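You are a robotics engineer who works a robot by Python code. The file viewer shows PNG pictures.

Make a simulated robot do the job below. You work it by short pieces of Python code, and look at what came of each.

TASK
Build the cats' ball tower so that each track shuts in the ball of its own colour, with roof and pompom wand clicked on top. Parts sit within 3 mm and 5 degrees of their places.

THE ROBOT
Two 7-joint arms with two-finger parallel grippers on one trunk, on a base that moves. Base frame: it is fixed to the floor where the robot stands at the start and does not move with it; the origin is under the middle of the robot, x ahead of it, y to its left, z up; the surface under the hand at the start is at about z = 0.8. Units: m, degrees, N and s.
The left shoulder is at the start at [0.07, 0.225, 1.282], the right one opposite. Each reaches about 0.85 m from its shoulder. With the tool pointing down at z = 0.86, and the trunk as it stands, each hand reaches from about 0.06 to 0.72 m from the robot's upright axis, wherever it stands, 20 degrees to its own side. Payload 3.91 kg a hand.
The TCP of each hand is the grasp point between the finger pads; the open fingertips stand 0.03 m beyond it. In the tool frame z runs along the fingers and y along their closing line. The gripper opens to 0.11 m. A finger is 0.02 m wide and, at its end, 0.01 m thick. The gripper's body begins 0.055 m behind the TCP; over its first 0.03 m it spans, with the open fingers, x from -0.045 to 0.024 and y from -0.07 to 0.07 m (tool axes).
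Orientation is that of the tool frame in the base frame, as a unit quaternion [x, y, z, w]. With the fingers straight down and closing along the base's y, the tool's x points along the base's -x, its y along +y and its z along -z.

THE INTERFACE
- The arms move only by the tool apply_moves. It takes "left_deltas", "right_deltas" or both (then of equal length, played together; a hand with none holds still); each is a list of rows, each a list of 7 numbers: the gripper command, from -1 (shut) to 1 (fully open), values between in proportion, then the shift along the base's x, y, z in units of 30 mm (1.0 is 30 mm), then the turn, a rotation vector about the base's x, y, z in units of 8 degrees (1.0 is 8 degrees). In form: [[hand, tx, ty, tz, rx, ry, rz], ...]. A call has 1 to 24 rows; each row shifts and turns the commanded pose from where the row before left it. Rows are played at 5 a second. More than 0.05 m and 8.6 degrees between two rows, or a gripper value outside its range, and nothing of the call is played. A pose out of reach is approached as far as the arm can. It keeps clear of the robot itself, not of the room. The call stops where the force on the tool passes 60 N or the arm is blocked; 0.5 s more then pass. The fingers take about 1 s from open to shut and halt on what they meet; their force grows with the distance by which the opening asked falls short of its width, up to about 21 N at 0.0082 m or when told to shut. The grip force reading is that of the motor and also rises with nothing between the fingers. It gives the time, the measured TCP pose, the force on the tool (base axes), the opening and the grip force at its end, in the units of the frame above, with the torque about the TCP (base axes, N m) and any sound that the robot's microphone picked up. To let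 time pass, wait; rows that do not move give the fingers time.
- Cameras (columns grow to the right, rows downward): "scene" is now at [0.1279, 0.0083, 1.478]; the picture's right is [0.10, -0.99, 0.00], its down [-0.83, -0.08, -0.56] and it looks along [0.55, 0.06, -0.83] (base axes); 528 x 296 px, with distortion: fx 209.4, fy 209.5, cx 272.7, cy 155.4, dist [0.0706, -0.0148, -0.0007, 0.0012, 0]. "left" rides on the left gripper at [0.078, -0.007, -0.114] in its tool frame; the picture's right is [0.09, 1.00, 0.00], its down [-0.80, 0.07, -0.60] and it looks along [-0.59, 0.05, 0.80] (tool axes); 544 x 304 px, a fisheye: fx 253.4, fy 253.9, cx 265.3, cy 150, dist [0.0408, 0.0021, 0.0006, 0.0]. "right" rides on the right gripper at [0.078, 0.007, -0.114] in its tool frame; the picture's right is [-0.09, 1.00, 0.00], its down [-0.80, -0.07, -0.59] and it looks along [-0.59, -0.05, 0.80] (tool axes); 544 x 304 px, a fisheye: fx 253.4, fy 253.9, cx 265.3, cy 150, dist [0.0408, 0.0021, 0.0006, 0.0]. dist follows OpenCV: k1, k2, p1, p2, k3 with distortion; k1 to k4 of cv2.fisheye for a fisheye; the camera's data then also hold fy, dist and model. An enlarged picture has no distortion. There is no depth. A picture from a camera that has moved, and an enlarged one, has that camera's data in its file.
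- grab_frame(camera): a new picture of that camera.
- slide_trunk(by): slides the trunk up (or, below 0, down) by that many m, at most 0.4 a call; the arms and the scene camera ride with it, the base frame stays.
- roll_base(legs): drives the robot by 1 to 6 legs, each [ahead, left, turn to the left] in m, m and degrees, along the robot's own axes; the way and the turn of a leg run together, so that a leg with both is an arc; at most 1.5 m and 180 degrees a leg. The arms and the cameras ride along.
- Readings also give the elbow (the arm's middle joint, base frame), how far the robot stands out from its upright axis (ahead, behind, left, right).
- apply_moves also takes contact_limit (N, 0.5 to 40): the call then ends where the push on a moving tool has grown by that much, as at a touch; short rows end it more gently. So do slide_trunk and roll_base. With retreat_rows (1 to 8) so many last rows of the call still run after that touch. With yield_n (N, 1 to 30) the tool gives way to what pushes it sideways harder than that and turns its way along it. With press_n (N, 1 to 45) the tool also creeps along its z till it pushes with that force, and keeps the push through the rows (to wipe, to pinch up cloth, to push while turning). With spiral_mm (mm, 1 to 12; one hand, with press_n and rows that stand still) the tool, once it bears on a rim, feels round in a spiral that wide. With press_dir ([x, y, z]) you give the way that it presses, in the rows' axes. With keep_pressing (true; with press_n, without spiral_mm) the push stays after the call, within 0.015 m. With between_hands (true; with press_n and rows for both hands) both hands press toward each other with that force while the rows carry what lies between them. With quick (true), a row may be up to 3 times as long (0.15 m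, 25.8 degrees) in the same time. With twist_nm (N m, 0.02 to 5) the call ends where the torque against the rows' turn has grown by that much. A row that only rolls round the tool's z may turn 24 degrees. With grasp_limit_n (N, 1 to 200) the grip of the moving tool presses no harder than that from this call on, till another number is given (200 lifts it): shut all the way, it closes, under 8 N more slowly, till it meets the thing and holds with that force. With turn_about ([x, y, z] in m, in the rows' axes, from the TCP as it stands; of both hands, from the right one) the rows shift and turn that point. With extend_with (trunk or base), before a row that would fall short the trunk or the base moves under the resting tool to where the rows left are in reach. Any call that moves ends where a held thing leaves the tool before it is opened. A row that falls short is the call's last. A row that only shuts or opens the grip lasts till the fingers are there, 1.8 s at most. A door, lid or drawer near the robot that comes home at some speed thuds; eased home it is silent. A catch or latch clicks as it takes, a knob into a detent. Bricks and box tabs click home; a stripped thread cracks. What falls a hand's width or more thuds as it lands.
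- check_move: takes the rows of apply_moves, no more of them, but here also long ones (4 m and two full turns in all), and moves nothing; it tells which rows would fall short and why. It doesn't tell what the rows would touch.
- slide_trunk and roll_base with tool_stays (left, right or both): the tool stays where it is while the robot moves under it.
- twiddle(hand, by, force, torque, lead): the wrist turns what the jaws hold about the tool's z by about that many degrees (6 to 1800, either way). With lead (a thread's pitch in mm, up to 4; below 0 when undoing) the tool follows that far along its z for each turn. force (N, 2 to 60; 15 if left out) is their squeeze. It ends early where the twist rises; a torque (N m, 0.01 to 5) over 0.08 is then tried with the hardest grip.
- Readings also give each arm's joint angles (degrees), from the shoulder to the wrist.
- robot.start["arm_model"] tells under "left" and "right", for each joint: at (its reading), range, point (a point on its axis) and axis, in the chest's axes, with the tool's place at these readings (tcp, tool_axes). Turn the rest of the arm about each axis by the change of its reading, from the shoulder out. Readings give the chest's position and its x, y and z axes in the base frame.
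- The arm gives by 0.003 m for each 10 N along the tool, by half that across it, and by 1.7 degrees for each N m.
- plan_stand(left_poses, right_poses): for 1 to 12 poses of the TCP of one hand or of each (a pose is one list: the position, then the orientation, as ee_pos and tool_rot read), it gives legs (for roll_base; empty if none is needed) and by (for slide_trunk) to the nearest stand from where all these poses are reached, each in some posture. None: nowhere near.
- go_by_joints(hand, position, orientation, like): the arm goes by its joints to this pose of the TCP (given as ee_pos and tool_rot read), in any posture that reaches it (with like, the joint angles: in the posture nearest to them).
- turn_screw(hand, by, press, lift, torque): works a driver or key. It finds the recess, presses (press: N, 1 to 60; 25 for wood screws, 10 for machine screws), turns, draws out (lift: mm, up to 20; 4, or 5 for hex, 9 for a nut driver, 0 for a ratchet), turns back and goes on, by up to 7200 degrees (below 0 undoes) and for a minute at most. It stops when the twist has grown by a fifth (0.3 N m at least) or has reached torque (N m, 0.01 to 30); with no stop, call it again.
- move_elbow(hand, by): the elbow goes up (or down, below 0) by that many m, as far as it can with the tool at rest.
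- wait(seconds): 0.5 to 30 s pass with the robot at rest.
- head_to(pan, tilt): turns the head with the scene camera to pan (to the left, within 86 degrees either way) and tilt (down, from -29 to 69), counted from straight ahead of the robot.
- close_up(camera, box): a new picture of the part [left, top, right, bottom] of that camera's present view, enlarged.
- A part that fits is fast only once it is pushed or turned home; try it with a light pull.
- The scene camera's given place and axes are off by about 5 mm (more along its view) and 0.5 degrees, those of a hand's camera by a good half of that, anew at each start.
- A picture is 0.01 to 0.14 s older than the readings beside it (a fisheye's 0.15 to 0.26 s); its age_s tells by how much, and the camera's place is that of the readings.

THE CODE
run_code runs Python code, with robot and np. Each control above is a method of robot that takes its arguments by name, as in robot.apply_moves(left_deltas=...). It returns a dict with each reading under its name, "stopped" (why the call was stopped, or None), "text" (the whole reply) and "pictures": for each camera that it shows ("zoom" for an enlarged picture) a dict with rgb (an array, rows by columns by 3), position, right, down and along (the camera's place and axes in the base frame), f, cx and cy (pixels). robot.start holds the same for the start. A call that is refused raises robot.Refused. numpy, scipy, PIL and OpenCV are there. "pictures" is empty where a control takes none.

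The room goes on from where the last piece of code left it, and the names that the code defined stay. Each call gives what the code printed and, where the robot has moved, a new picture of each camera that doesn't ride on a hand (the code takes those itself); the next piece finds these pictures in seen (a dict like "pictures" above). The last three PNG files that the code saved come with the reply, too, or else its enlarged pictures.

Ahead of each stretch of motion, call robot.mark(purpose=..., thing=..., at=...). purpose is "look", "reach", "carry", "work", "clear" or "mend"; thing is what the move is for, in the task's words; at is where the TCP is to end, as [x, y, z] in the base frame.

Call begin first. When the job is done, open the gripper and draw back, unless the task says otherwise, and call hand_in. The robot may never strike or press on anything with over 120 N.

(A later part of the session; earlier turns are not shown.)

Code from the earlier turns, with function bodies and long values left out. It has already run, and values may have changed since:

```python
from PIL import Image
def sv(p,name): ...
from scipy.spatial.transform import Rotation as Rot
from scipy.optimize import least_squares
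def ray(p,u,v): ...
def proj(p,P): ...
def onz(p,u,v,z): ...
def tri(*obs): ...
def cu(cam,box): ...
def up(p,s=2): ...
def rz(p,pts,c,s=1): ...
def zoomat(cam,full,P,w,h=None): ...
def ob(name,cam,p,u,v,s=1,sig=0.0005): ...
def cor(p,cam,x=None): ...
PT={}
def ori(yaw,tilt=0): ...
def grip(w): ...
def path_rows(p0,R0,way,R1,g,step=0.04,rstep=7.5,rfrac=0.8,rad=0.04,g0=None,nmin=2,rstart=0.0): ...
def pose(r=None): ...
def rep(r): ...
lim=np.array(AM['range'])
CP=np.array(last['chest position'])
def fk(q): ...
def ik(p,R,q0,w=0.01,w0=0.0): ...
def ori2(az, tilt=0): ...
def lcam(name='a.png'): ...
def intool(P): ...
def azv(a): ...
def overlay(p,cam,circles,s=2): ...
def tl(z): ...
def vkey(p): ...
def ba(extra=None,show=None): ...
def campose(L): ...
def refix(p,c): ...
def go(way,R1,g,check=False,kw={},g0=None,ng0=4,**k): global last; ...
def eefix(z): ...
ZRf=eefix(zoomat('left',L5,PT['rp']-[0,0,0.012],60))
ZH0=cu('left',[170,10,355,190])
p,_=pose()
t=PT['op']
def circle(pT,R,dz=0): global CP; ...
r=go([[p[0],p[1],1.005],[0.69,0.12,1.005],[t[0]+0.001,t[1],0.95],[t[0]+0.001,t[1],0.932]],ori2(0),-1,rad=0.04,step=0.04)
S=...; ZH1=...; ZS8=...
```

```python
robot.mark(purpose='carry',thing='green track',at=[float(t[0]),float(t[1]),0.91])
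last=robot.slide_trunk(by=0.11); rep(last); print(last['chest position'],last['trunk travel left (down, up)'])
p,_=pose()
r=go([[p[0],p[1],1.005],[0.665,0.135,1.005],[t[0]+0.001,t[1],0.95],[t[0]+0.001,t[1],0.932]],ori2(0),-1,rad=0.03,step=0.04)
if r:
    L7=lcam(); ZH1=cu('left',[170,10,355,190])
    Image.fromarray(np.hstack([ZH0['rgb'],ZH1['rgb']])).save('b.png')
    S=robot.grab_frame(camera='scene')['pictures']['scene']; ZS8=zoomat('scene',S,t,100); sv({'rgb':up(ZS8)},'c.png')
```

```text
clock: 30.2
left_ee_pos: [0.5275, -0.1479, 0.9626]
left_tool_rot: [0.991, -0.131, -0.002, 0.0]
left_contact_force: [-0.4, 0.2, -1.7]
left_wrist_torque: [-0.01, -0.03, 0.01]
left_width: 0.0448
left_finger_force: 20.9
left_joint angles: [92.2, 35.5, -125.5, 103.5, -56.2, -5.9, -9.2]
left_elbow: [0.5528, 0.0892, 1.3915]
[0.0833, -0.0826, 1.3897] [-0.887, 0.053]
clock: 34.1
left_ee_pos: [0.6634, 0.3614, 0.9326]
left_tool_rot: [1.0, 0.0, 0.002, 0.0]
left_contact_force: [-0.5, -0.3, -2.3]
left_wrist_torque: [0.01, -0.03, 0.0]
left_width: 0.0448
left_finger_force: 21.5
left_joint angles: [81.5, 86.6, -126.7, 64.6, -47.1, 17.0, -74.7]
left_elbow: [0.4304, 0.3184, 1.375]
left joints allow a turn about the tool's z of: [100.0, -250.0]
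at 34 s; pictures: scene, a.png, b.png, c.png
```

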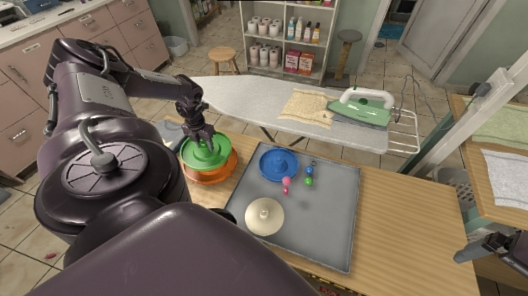

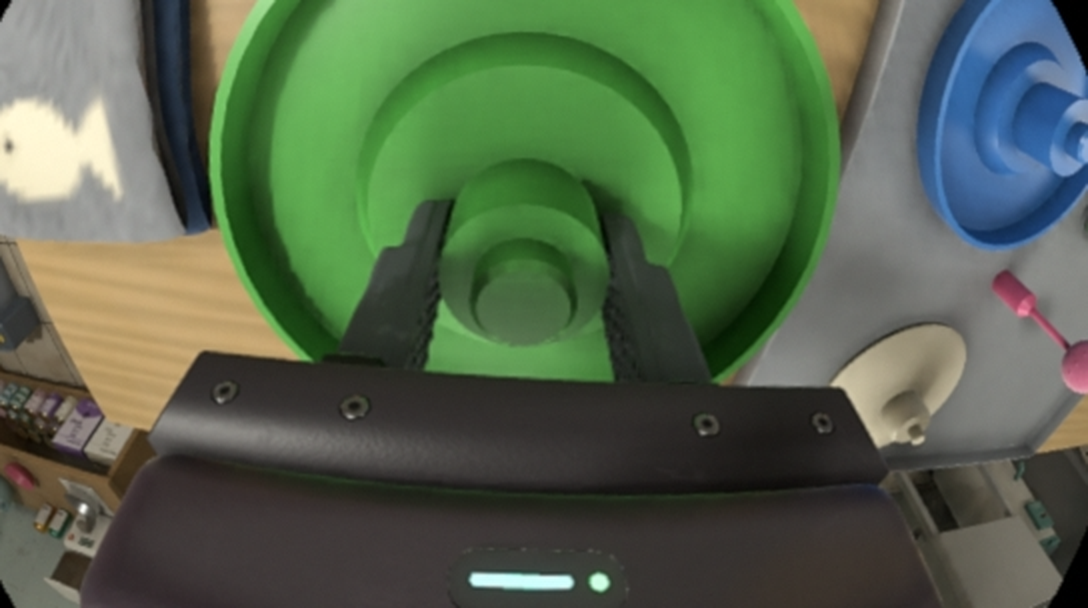

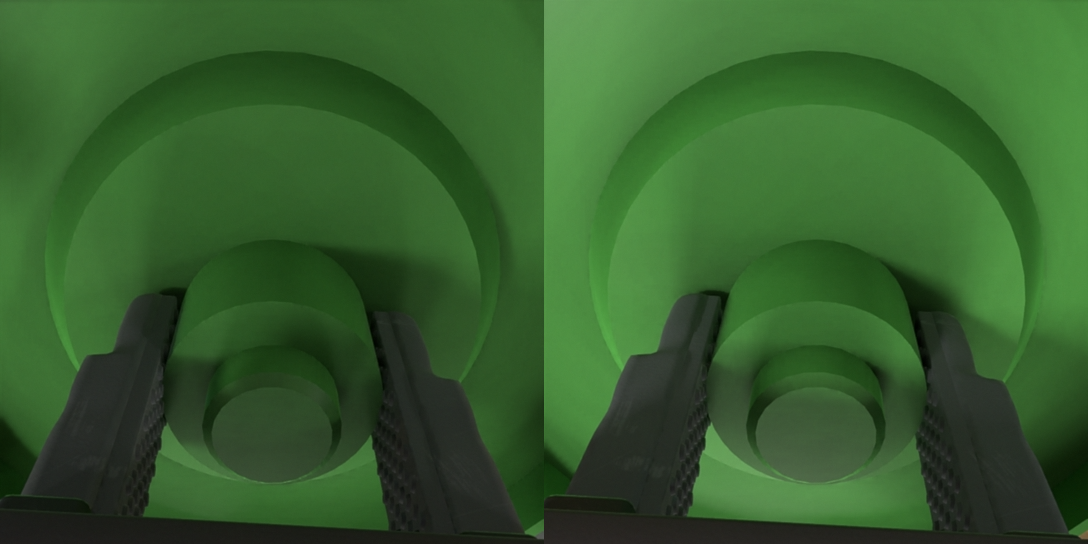

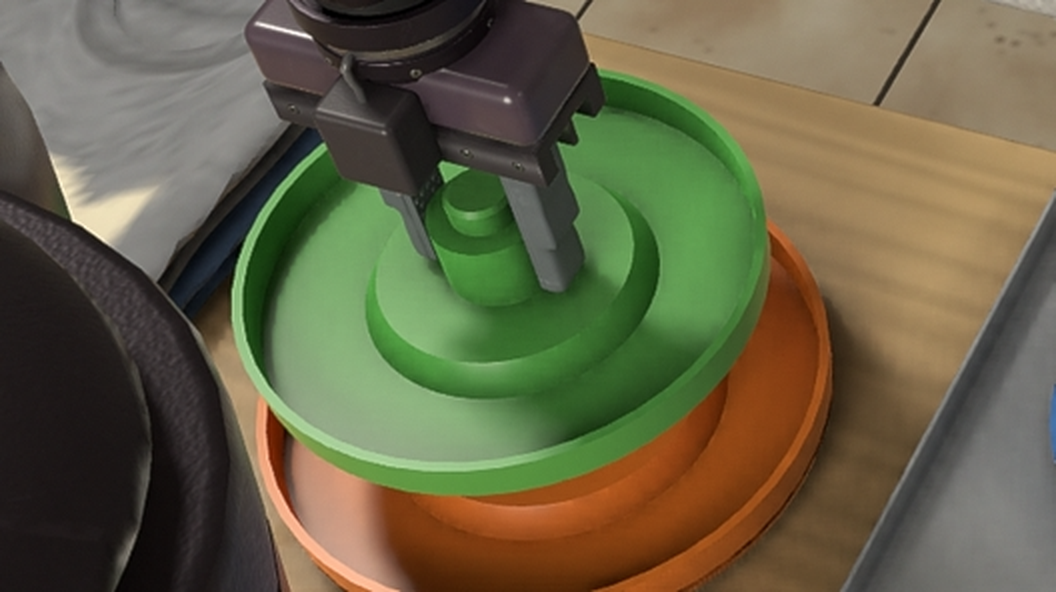

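```python
print('held peg in tool',onz(cor(tl(ZH1),'left'),272,436,-0.0097))
def cfit(p,cam,pts,z=None,r=None,s=2):
    q=cor(p,cam)
    def f(x):
        zz=z if z is not None else x[2]; rr=r if r is not None else x[2]
        return [np.linalg.norm(onz(q,(u+.5)/s-.5,(v+.5)/s-.5,zz)[:2]-x[:2])-rr for u,v in pts]
    c0=np.mean([onz(q,u/s,v/s,z or 0.87)[:2] for u,v in pts],0)
    res=least_squares(f,np.r_[c0,0.87 if z is None else 0.1]); return res.x,np.round(res.fun,4)
print('green rim',cfit(ZS8,'scene',[(620,71),(766,225),(430,471),(232,305),(300,166),(700,117)],z=0.9326+0.0097-0.0388))
print('green peg',onz(cor(ZS8,'scene'),474/2,191/2,0.9423))
print('orange rim',cfit(ZS8,'scene',[(832,355),(257,425),(349,590),(697,590),(775,226)],z=0.869-0.0388))
print(campose(L7)[0],PT['op'])
```

```text
held peg in tool [-0.0008  0.0004 -0.0097]
green rim (array([0.6635, 0.3635, 0.1051]), array([ 0.0022,  0.0006,  0.0003, -0.0002, -0.0003, -0.0025]))
green peg [0.6628 0.364  0.9423]
orange rim (array([0.6535, 0.3539, 0.1213]), array([-0.0035,  0.0013, -0.003 ,  0.0036,  0.0015]))
[0.6641 0.3608 0.9313] [0.6613 0.3611 0.869 ]
at 34 s; pictures: none, as the robot has not moved
```

```python
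c=PT['op']; g=np.array([0.6626,0.361,0.9423])
Image.fromarray(overlay(ZS8,'scene',[(c,0.1205,c[2]-0.0388),(c,0.074,c[2]-0.057),(g,0.1035,g[2]-0.0388),(g,0.0116,g[2]),(g,0.0502,g[2]-0.044)],s=3)).save('a.png')
```

```text
at 34 s; pictures: a.png
```

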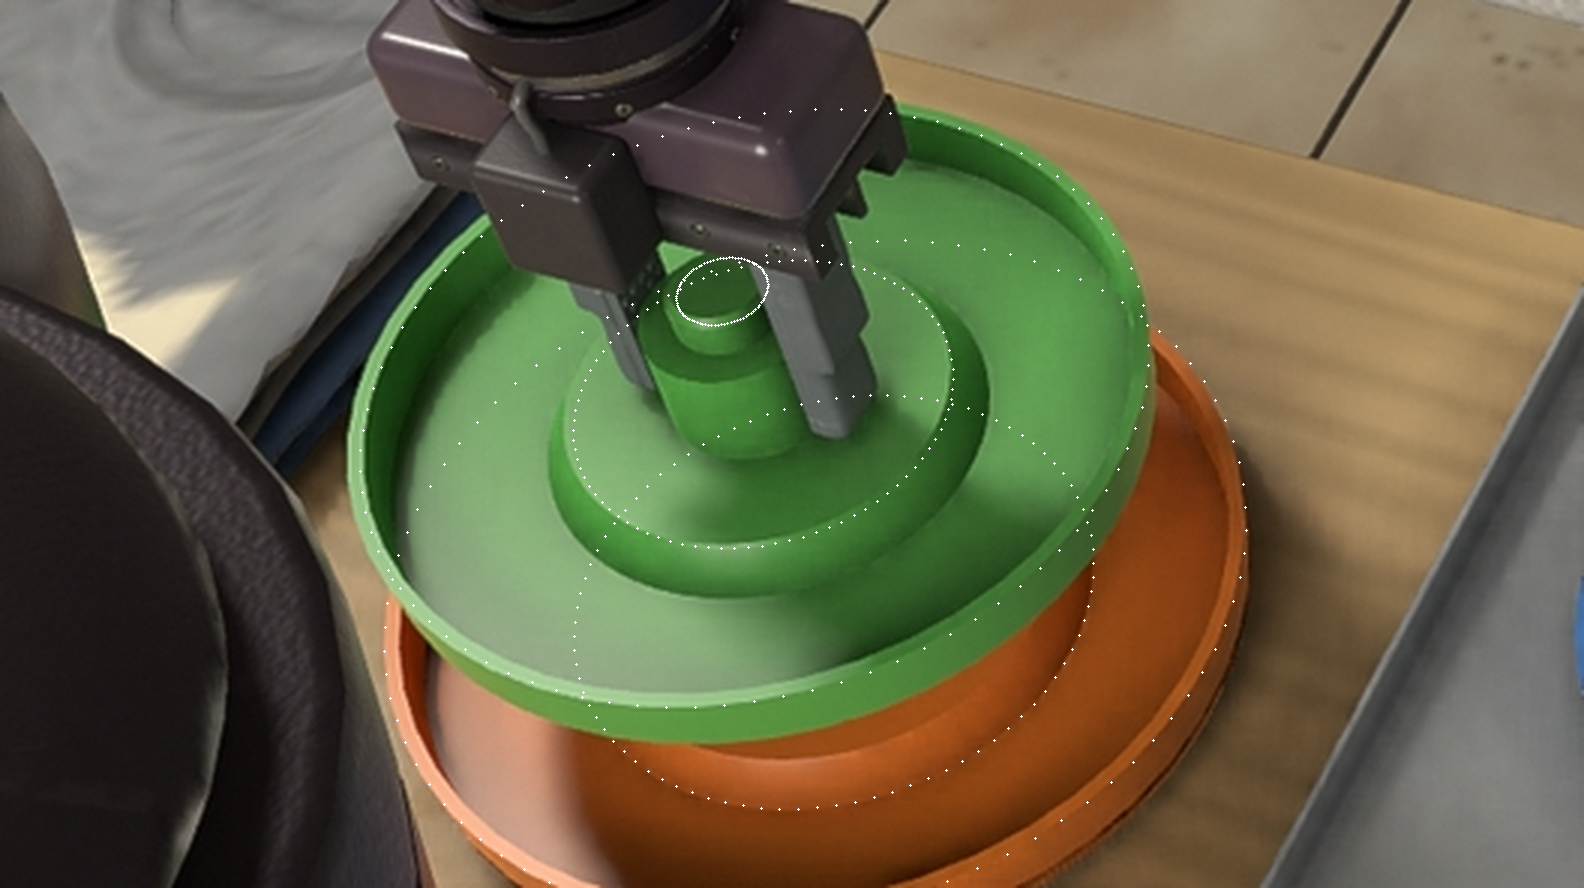

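```python
robot.mark(purpose='carry',thing='green track',at=[0.662,0.3603,0.91])
def row(d,g=-1): return [g]+[float(x)/0.03 for x in d]+[0,0,0]
last=robot.apply_moves(left_deltas=[row([-0.0013,-0.0011,-0.004])]+[row([0,0,-0.003])]*8,contact_limit=5); rep(last)
L=lcam()
```

```text
clock: 36.7
left_ee_pos: [0.6616, 0.3612, 0.9063]
left_tool_rot: [1.0, 0.0, 0.001, 0.001]
left_contact_force: [0.0, -0.9, -4.3]
left_wrist_torque: [0.01, 0.06, 0.05]
left_width: 0.0448
left_finger_force: 21.1
left_joint angles: [75.5, 82.6, -128.4, 61.8, -39.9, 20.2, -70.3]
left_elbow: [0.4412, 0.3118, 1.3643]
left joints allow a turn about the tool's z of: [100.0, -250.0]
heard: snap
stopped in row 9 (left hand): the force on the tool changed by as much as was asked; the commanded pose now lies on the row's line, as far along as the tool got
at 37 s; pictures: scene, a.png
```

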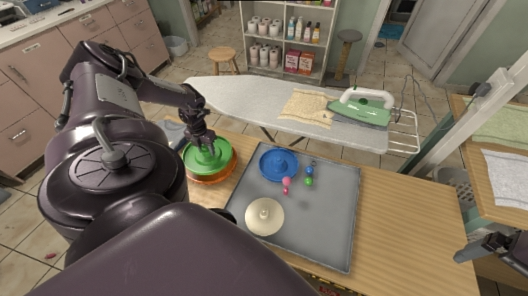

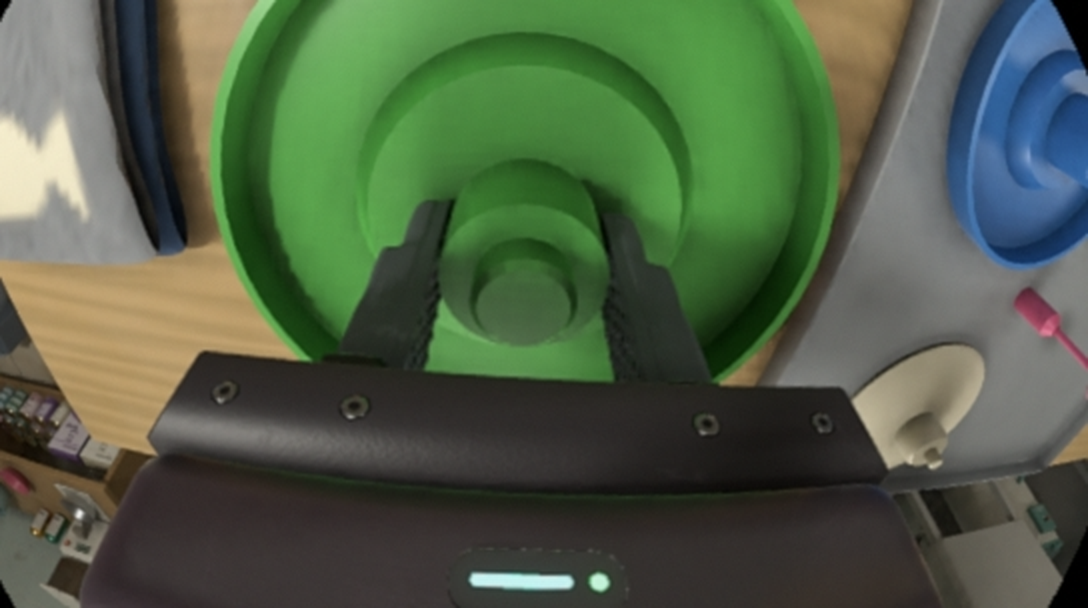

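```python
robot.mark(purpose='work',thing='green track',at=[0.662,0.3605,0.905])
last=robot.apply_moves(left_deltas=[row([0,0,0])]*4,press_n=14); rep(last)
```

```text
clock: 37.7
left_ee_pos: [0.6616, 0.3612, 0.9063]
left_tool_rot: [1.0, 0.0, 0.002, 0.001]
left_contact_force: [-2.8, 0.0, 14.2]
left_mean force: [-1.24, -0.5, 11.51]
left_wrist_torque: [-0.09, 0.16, 0.03]
left_width: 0.0448
left_finger_force: 20.6
left_joint angles: [74.7, 81.9, -128.4, 60.8, -39.1, 21.0, -69.8]
left_elbow: [0.444, 0.305, 1.3649]
left joints allow a turn about the tool's z of: [100.0, -250.0]
at 38 s; pictures: scene
```

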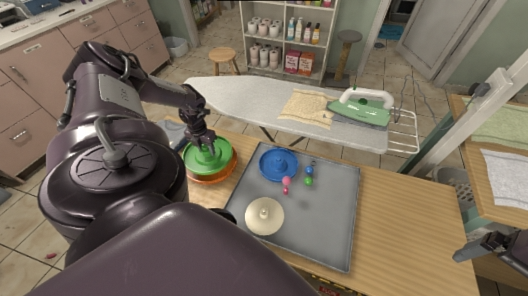

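```python
S=seen['scene']; A=zoomat('scene',S,PT['op'],100)
robot.mark(purpose='work',thing='green track',at=[0.662,0.3605,0.909])
last=robot.apply_moves(left_deltas=[row([0,0,0.0015])]*2+[row([0,0,0])]*3); rep(last)
B=zoomat('scene',S,PT['op'],100); Image.fromarray(up(np.vstack([A['rgb'],B['rgb']]))).save('a.png')
```

```text
clock: 38.8
left_ee_pos: [0.6616, 0.3612, 0.9063]
left_tool_rot: [1.0, 0.0, 0.002, 0.0]
left_contact_force: [-2.1, -0.3, 6.2]
left_mean force: [-2.23, -0.96, 6.41]
left_wrist_torque: [0.12, 0.17, -0.04]
left_width: 0.0448
left_finger_force: 21.1
left_joint angles: [74.9, 82.2, -128.2, 61.2, -39.4, 20.6, -70.0]
left_elbow: [0.4408, 0.3115, 1.3666]
left joints allow a turn about the tool's z of: [100.0, -250.0]
at 39 s; pictures: scene, a.png
```

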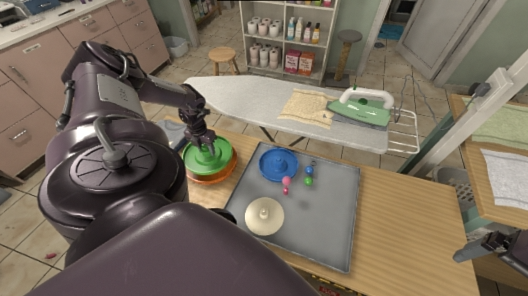

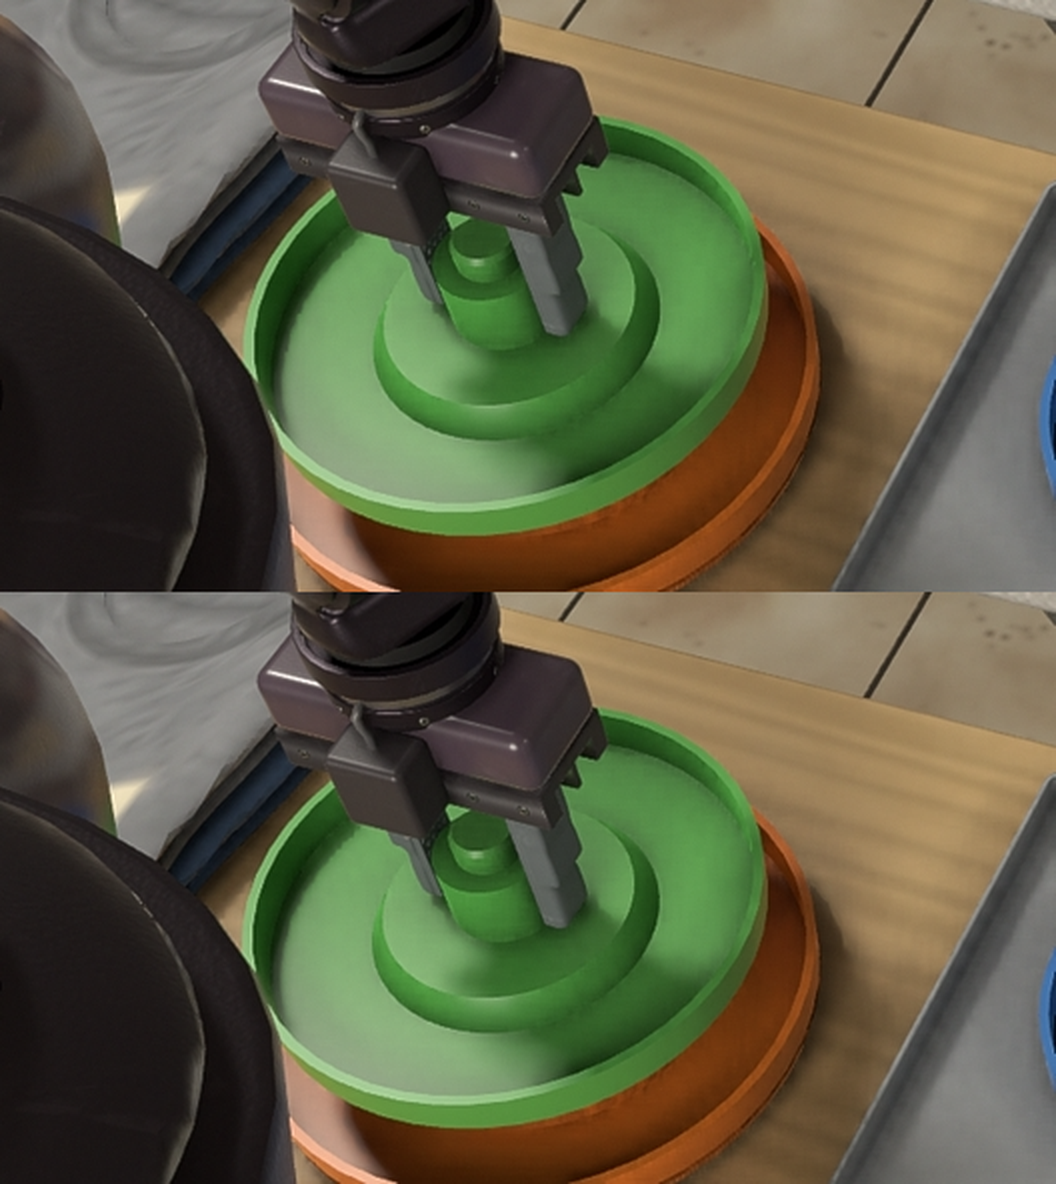

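```python
last=robot.apply_moves(left_deltas=[row([0,0,0.0024])]*2+[row([0,0,0])]*3); rep(last)
B=zoomat('scene',S,PT['op'],100); Image.fromarray(up(np.vstack([A['rgb'],B['rgb']]))).save('a.png')
```

```text
clock: 40.2
left_ee_pos: [0.6626, 0.3618, 0.9056]
left_tool_rot: [1.0, 0.0, 0.002, 0.0]
left_contact_force: [0.0, 0.4, -6.9]
left_mean force: [-0.31, -0.4, -5.87]
left_wrist_torque: [0.02, -0.01, 0.0]
left_width: 0.0448
left_finger_force: 21.0
left_joint angles: [75.4, 82.8, -127.9, 62.1, -40.1, 19.8, -70.4]
left_elbow: [0.4437, 0.3103, 1.3651]
left joints allow a turn about the tool's z of: [100.0, -250.0]
at 40 s; pictures: scene, a.png
```

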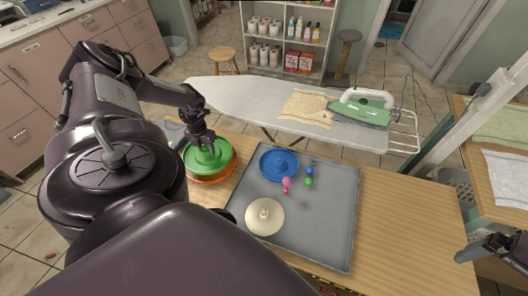

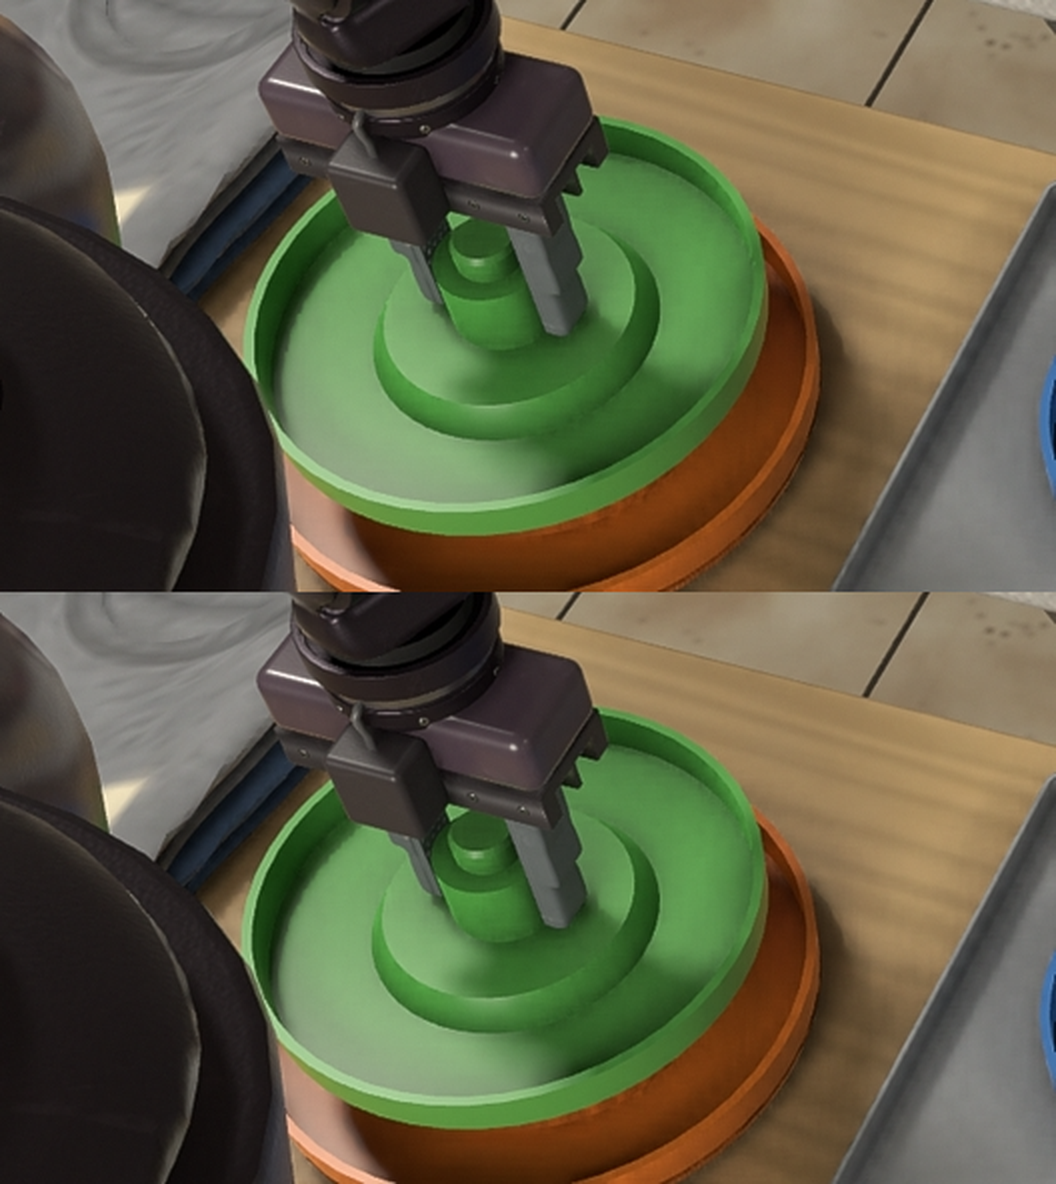

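```python
AX=np.array([0.6612,0.3611,0])
p,_=pose()
robot.mark(purpose='clear',thing='green track',at=[float(p[0]),float(p[1]),0.985])
last=robot.apply_moves(left_deltas=[row([0,0,0],grip(0.062))]); rep(last)
b=PT['gb']; p,_=pose()
robot.mark(purpose='reach',thing='green ball',at=[float(b[0]),float(b[1]),0.845])
r=go([[p[0],p[1],0.99],[b[0],b[1],0.99],[b[0],b[1],0.845]],ori2(-15),grip(0.062),rad=0.04,step=0.045)
L=lcam(); print(intool(b), proj(cor(eefix(L),'left'),b)*2)
```

```text
clock: 42.2
left_ee_pos: [0.6599, 0.3604, 0.9062]
left_tool_rot: [1.0, 0.0, 0.001, -0.001]
left_contact_force: [0.5, -0.5, -0.1]
left_mean force: [0.1, 0.07, -0.91]
left_wrist_torque: [0.01, 0.01, 0.01]
left_width: 0.0621
left_finger_force: 0.2
left_joint angles: [75.5, 83.0, -127.8, 62.4, -40.3, 19.6, -70.5]
left_elbow: [0.4442, 0.3117, 1.3675]
left joints allow a turn about the tool's z of: [100.0, -250.0]
clock: 46.1
left_ee_pos: [0.6876, -0.0832, 0.8463]
left_tool_rot: [0.992, -0.128, -0.002, 0.001]
left_contact_force: [-0.7, 0.7, -0.7]
left_wrist_torque: [0.0, -0.01, 0.01]
left_width: 0.0621
left_finger_force: 0.0
left_joint angles: [67.9, 34.1, -110.5, 55.8, -52.4, 2.2, -48.8]
left_elbow: [0.5333, 0.094, 1.2873]
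left joints allow a turn about the tool's z of: [140.0, -360.0]
[-0.0011  0.0002  0.0203] [[525.6927 249.7822]]
at 46 s; pictures: scene, a.png
```

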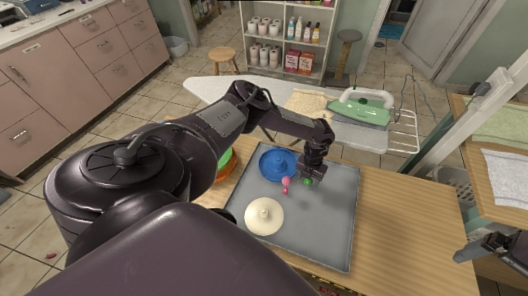

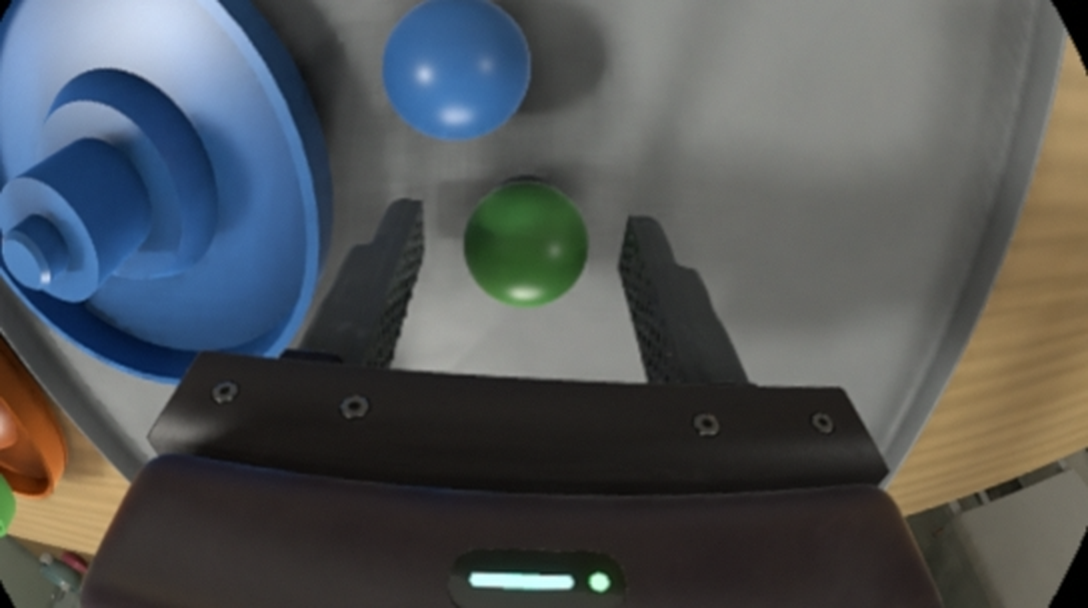

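```python
ob('gb','left',eefix(L),526,243,2); ob('bb','left',eefix(L),456,68,2)
last=robot.apply_moves(left_deltas=[row([0,0,0])],grasp_limit_n=10); rep(last)
if 0.034<last['left_width']<0.04:
    p,_=pose(); t=AX+0.0755*azv(-15)
    robot.mark(purpose='carry',thing='green ball',at=[float(t[0]),float(t[1]),0.90])
    r=go([[p[0],p[1],0.965],[t[0],t[1],0.965],[t[0],t[1],0.900]],ori2(-15),-1,rad=0.035,step=0.04); print(t)
L=lcam()
```

```text
clock: 48.8
left_ee_pos: [0.6876, -0.0831, 0.8467]
left_tool_rot: [0.992, -0.13, 0.002, 0.002]
left_contact_force: [-0.7, -0.2, 2.0]
left_mean force: [-0.01, -0.07, 0.2]
left_wrist_torque: [-0.01, -0.01, 0.01]
left_width: 0.0364
left_finger_force: 10.1
left_joint angles: [67.8, 34.6, -110.4, 56.4, -52.0, 1.7, -48.8]
left_elbow: [0.5334, 0.0948, 1.2867]
left joints allow a turn about the tool's z of: [140.0, -360.0]
clock: 53.2
left_ee_pos: [0.7344, 0.3417, 0.9006]
left_tool_rot: [0.992, -0.13, 0.0, -0.001]
left_contact_force: [-0.8, 0.7, -0.3]
left_wrist_torque: [-0.03, -0.01, 0.0]
left_width: 0.0364
left_finger_force: 9.9
left_joint angles: [63.6, 65.4, -118.4, 36.1, -44.0, 31.4, -87.3]
left_elbow: [0.4916, 0.2477, 1.3194]
left joints allow a turn about the tool's z of: [100.0, -280.0]
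[0.7341 0.3416 0.    ]
at 53 s; pictures: scene, a.png
```

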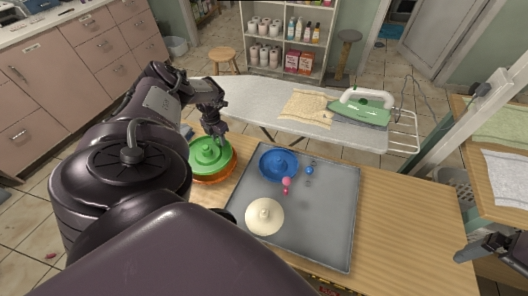

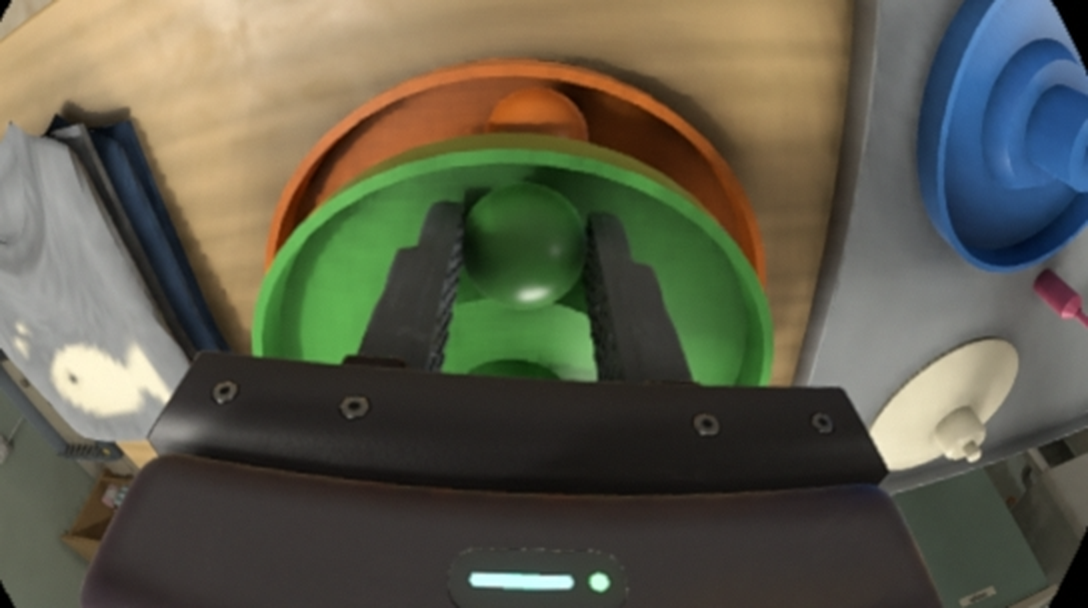

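```python
p,_=pose()
robot.mark(purpose='clear',thing='green ball',at=[float(p[0]),float(p[1]),0.96])
last=robot.apply_moves(left_deltas=[row([0,0,0],grip(0.05))]); rep(last)
L=lcam('b.png')
ba(show=['bp','bb','rp','pom']); g=PT['bp']; p,_=pose()
robot.mark(purpose='reach',thing='blue track',at=[float(g[0]),float(g[1]),0.854])
r=go([[p[0],p[1],0.96],[g[0],g[1],0.95],[g[0],g[1],0.854]],ori2(-15),grip(0.075),g0=grip(0.05),ng0=3,rad=0.035,step=0.04)
L=lcam(); print(intool(g), proj(cor(eefix(L),'left'),g)*2)
```

```text
clock: 54.2
left_ee_pos: [0.7346, 0.3418, 0.9011]
left_tool_rot: [0.992, -0.13, -0.001, 0.0]
left_contact_force: [-0.5, -0.5, -0.8]
left_mean force: [-0.09, -0.01, 0.22]
left_wrist_torque: [0.01, -0.01, 0.0]
left_width: 0.0496
left_finger_force: 0.0
left_joint angles: [63.7, 65.2, -118.5, 35.8, -44.2, 31.6, -87.3]
left_elbow: [0.4925, 0.2432, 1.3193]
left joints allow a turn about the tool's z of: [100.0, -280.0]
max res 0.000978096454747584
chi2 63.44127884994397
scene [ 0.002  -0.0035  0.0068] [ 0.0423 -0.0614 -0.0576]
left [ 0.0015 -0.0004  0.0018] [0.1264 0.1307 0.2337]
right [ 0.0007  0.0014 -0.0008] [-0.088  -0.0847 -0.0239]
bb [ 0.7419 -0.075   0.8258] [0.0007 0.0006 0.0016]
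bp [0.7359 0.0637 0.8643] [0.0007 0.0006 0.0014]
pom [ 0.6142 -0.0054  0.904 ] [0.0006 0.0005 0.0013]
rp [0.4959 0.0461 0.8563] [0.0007 0.0007 0.0014]
clock: 57.4
left_ee_pos: [0.7369, 0.063, 0.8537]
left_tool_rot: [0.992, -0.13, 0.0, 0.0]
left_contact_force: [-1.0, 1.3, 0.6]
left_wrist_torque: [-0.01, 0.01, -0.02]
left_width: 0.0746
left_finger_force: 0.0
left_joint angles: [66.8, 47.4, -111.4, 51.6, -49.3, 9.4, -63.7]
left_elbow: [0.5265, 0.1612, 1.3015]
left joints allow a turn about the tool's z of: [130.0, -360.0]
[-0.0012 -0.0004 -0.0106] [[521.8662 312.6206]]
at 57 s; pictures: scene, b.png, a.png
```

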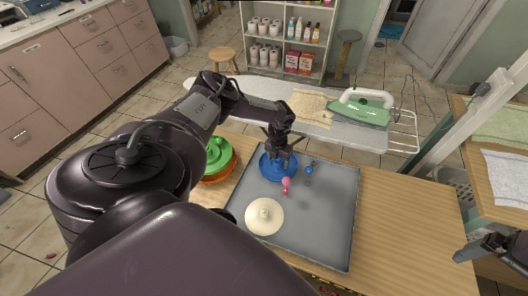

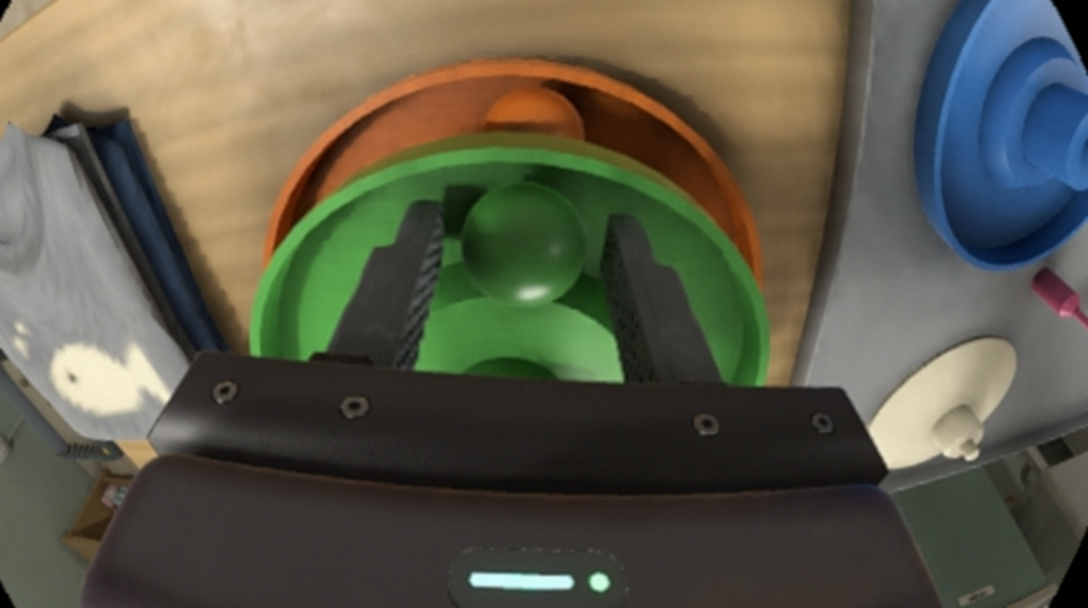

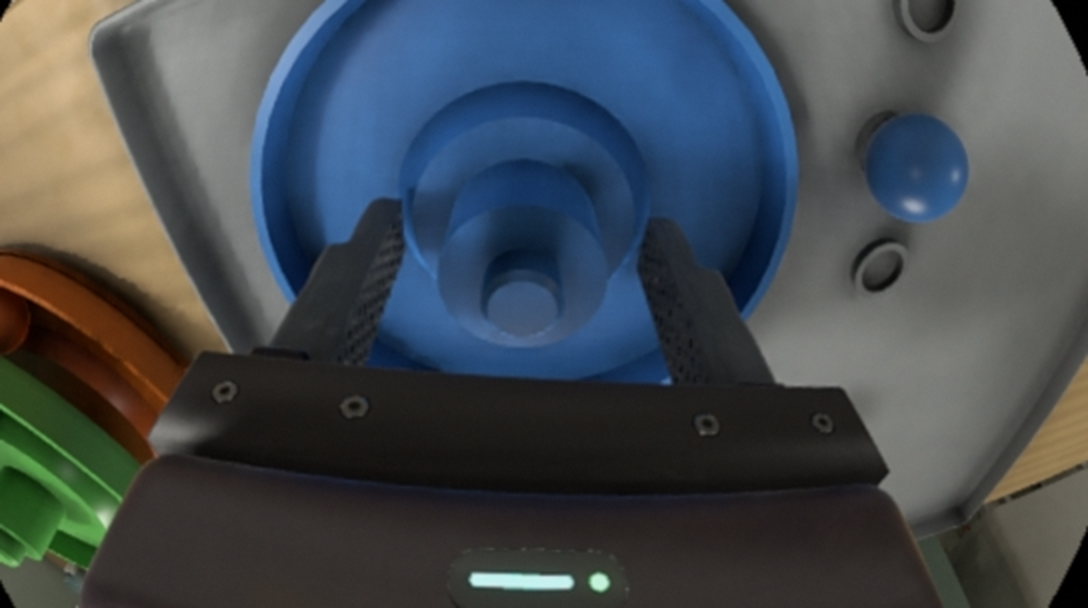

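```python
last=robot.apply_moves(left_deltas=[row([0,0,0])],grasp_limit_n=200); rep(last)
ZH2=cu('left',[170,10,355,190]); Pg2=pose()
p,_=pose(); t=AX+[0.0008,0,0]
robot.mark(purpose='carry',thing='blue track',at=[float(t[0]),float(t[1]),0.956])
r=go([[p[0],p[1],0.965],[t[0]+0.03,t[1]-0.13,0.998],[t[0],t[1],0.998],[t[0],t[1],0.979]],ori2(0),-1,rad=0.04,step=0.04)
if r:
    L8=lcam(); ZH3=cu('left',[170,10,355,190])
    Image.fromarray(np.hstack([ZH2['rgb'],ZH3['rgb']])).save('b.png')
    S=robot.grab_frame(camera='scene')['pictures']['scene']; ZS9=zoomat('scene',S,AX+[0,0,0.9],100)
    p,_=pose(); g=np.r_[AX[:2],p[2]+0.0105]
    Image.fromarray(overlay(ZS9,'scene',[(AX,0.1205,0.8302),(AX,0.1035,0.916-0.0388),(g,0.0875,g[2]-0.0388),(g,0.0085,g[2]),(g,0.042,g[2]-0.057)],s=3)).save('c.png')
```

```text
clock: 59.0
left_ee_pos: [0.7374, 0.0632, 0.8538]
left_tool_rot: [0.991, -0.132, -0.001, 0.001]
left_contact_force: [-1.3, 0.5, 1.8]
left_mean force: [0.33, 0.08, 0.99]
left_wrist_torque: [-0.05, -0.14, -0.01]
left_width: 0.0446
left_finger_force: 20.6
left_joint angles: [66.8, 47.1, -111.5, 51.1, -49.4, 9.8, -64.2]
left_elbow: [0.5269, 0.1585, 1.2987]
left joints allow a turn about the tool's z of: [130.0, -360.0]
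clock: 62.1
left_ee_pos: [0.6599, 0.3615, 0.9792]
left_tool_rot: [1.0, 0.001, -0.002, -0.001]
left_contact_force: [-0.3, -0.6, -0.3]
left_wrist_torque: [0.0, 0.01, 0.02]
left_width: 0.0446
left_finger_force: 21.0
left_joint angles: [78.6, 93.0, -111.1, 69.1, -59.5, 11.4, -80.5]
left_elbow: [0.4025, 0.3384, 1.3842]
left joints allow a turn about the tool's z of: [90.0, -250.0]
at 62 s; pictures: scene, a.png, b.png, c.png
```

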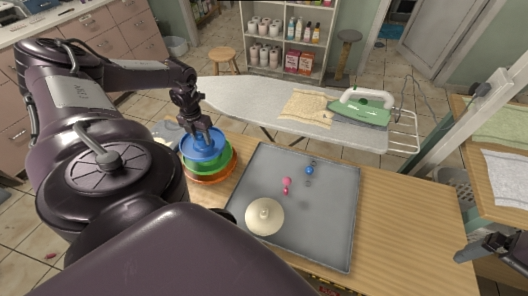

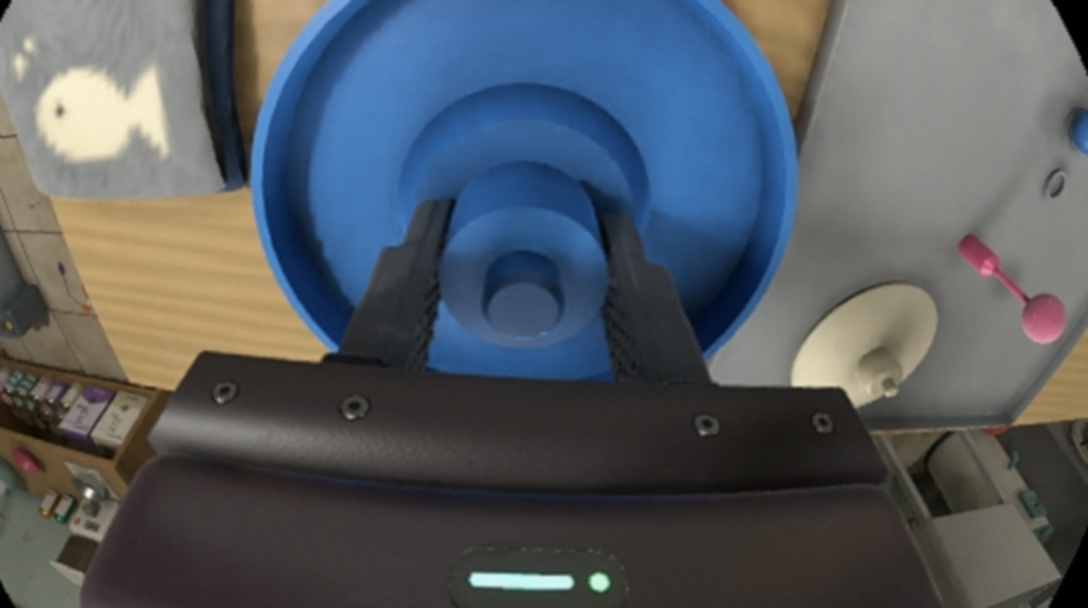

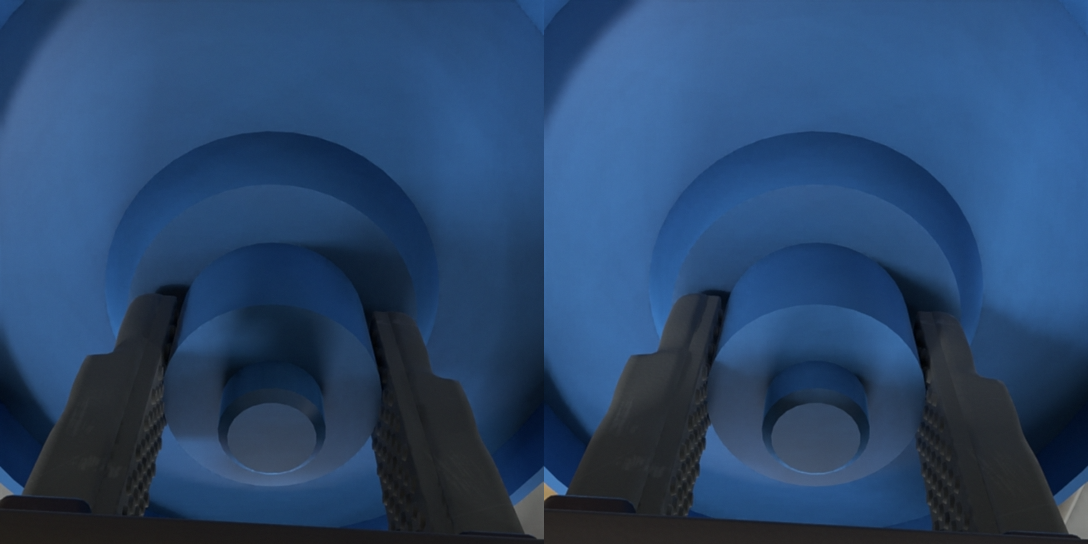

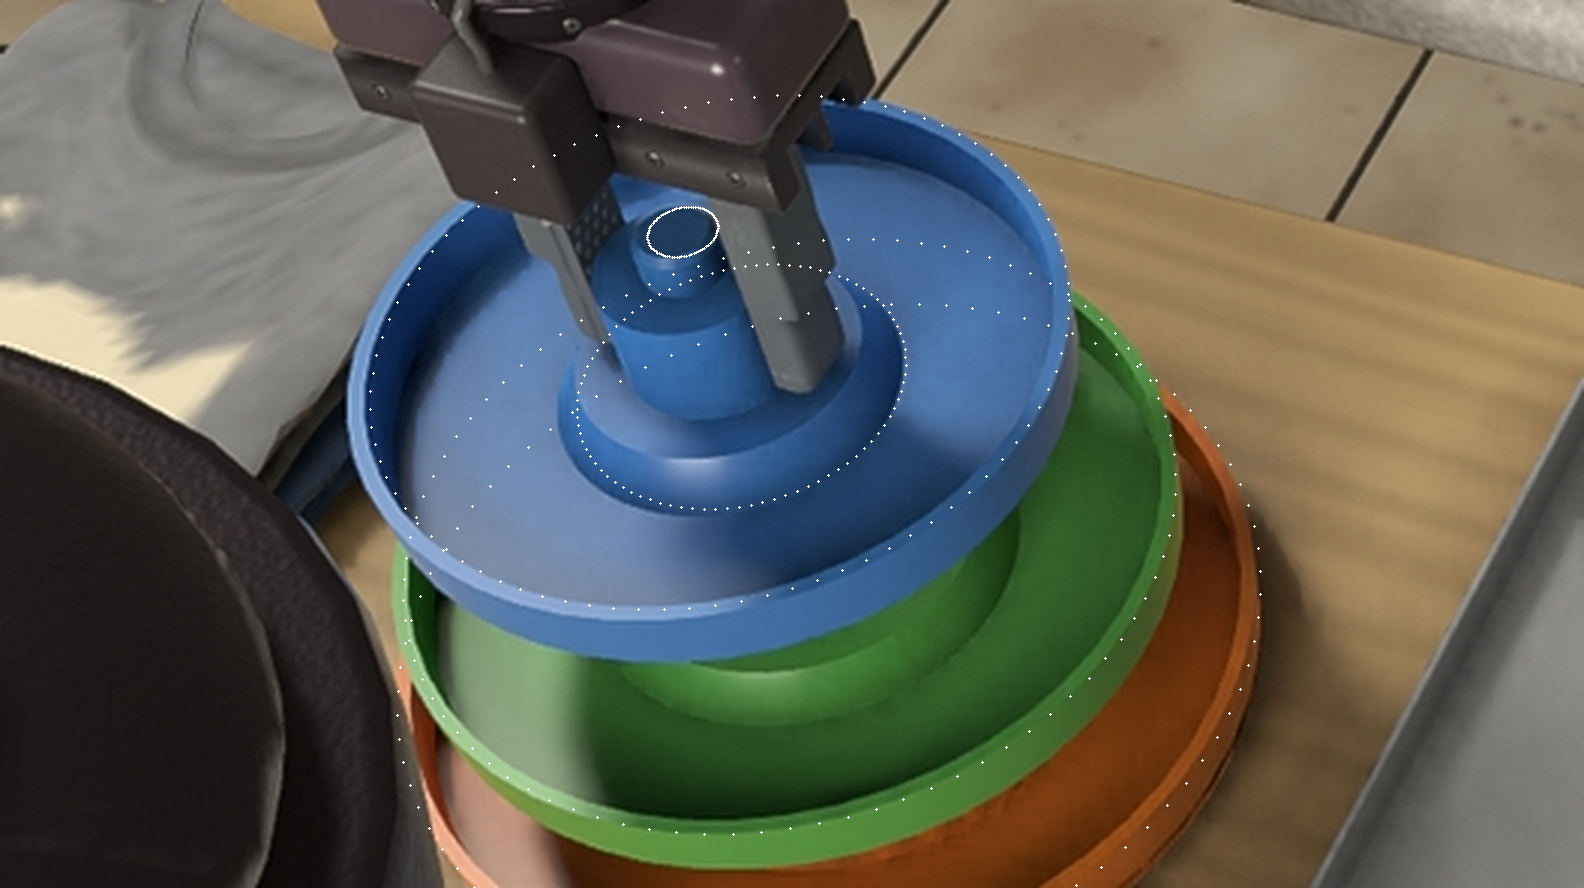

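```python
robot.mark(purpose='carry',thing='blue track',at=[0.662,0.3612,0.956])
last=robot.apply_moves(left_deltas=[row([0.0018,-0.0004,-0.004])]+[row([0,0,-0.003])]*8,contact_limit=8); rep(last)
L=lcam()
```

```text
clock: 64.6
left_ee_pos: [0.6631, 0.3612, 0.954]
left_tool_rot: [1.0, 0.002, -0.001, 0.0]
left_contact_force: [-2.0, -0.2, 0.4]
left_wrist_torque: [-0.13, -0.09, 0.02]
left_width: 0.0446
left_finger_force: 20.9
left_joint angles: [74.7, 89.4, -113.7, 66.0, -53.3, 14.7, -78.1]
left_elbow: [0.4183, 0.329, 1.3788]
left joints allow a turn about the tool's z of: [90.0, -250.0]
heard: snap
stopped in row 9 (left hand): the force on the tool changed by as much as was asked; the commanded pose now lies on the row's line, as far along as the tool got
at 65 s; pictures: scene, a.png
```

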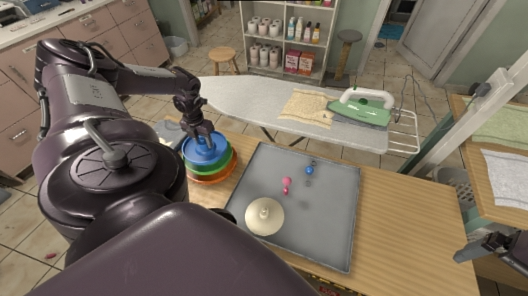

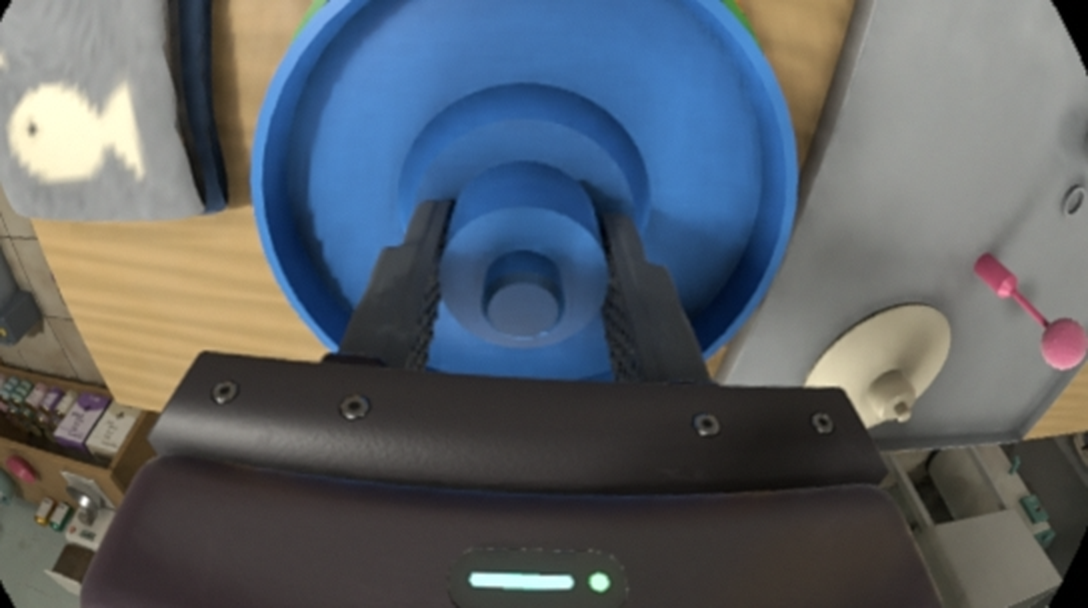

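```python
def press_pull(thing,n=14,pull=5):
    global last
    p,_=pose(); robot.mark(purpose='work',thing=thing,at=[float(x) for x in p])
    last=robot.apply_moves(left_deltas=[row([0,0,0])]*4,press_n=n,press_dir=[0,0,-1]); rep(last)
    d=(last['left_contact_force'][2]+pull)/2600
    last=robot.apply_moves(left_deltas=[row([0,0,d/3])]*3+[row([0,0,0])]*3); rep(last)
press_pull('blue track')
```

```text
clock: 65.6
left_ee_pos: [0.663, 0.3612, 0.954]
left_tool_rot: [1.0, 0.002, -0.001, 0.0]
left_contact_force: [-0.9, 1.8, 13.2]
left_mean force: [-0.03, 0.36, 9.62]
left_wrist_torque: [-0.14, 0.05, -0.05]
left_width: 0.0446
left_finger_force: 20.9
left_joint angles: [74.4, 88.9, -113.8, 65.3, -53.1, 15.2, -78.1]
left_elbow: [0.4217, 0.3266, 1.376]
left joints allow a turn about the tool's z of: [90.0, -250.0]
clock: 66.9
left_ee_pos: [0.6631, 0.3612, 0.954]
left_tool_rot: [1.0, 0.002, -0.001, 0.0]
left_contact_force: [-0.1, 0.8, -2.8]
left_mean force: [-0.07, 0.47, -2.19]
left_wrist_torque: [-0.07, -0.06, -0.01]
left_width: 0.0446
left_finger_force: 20.8
left_joint angles: [74.6, 89.6, -113.4, 66.4, -53.4, 14.4, -78.0]
left_elbow: [0.4211, 0.3289, 1.3781]
left joints allow a turn about the tool's z of: [90.0, -250.0]
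at 67 s; pictures: scene
```

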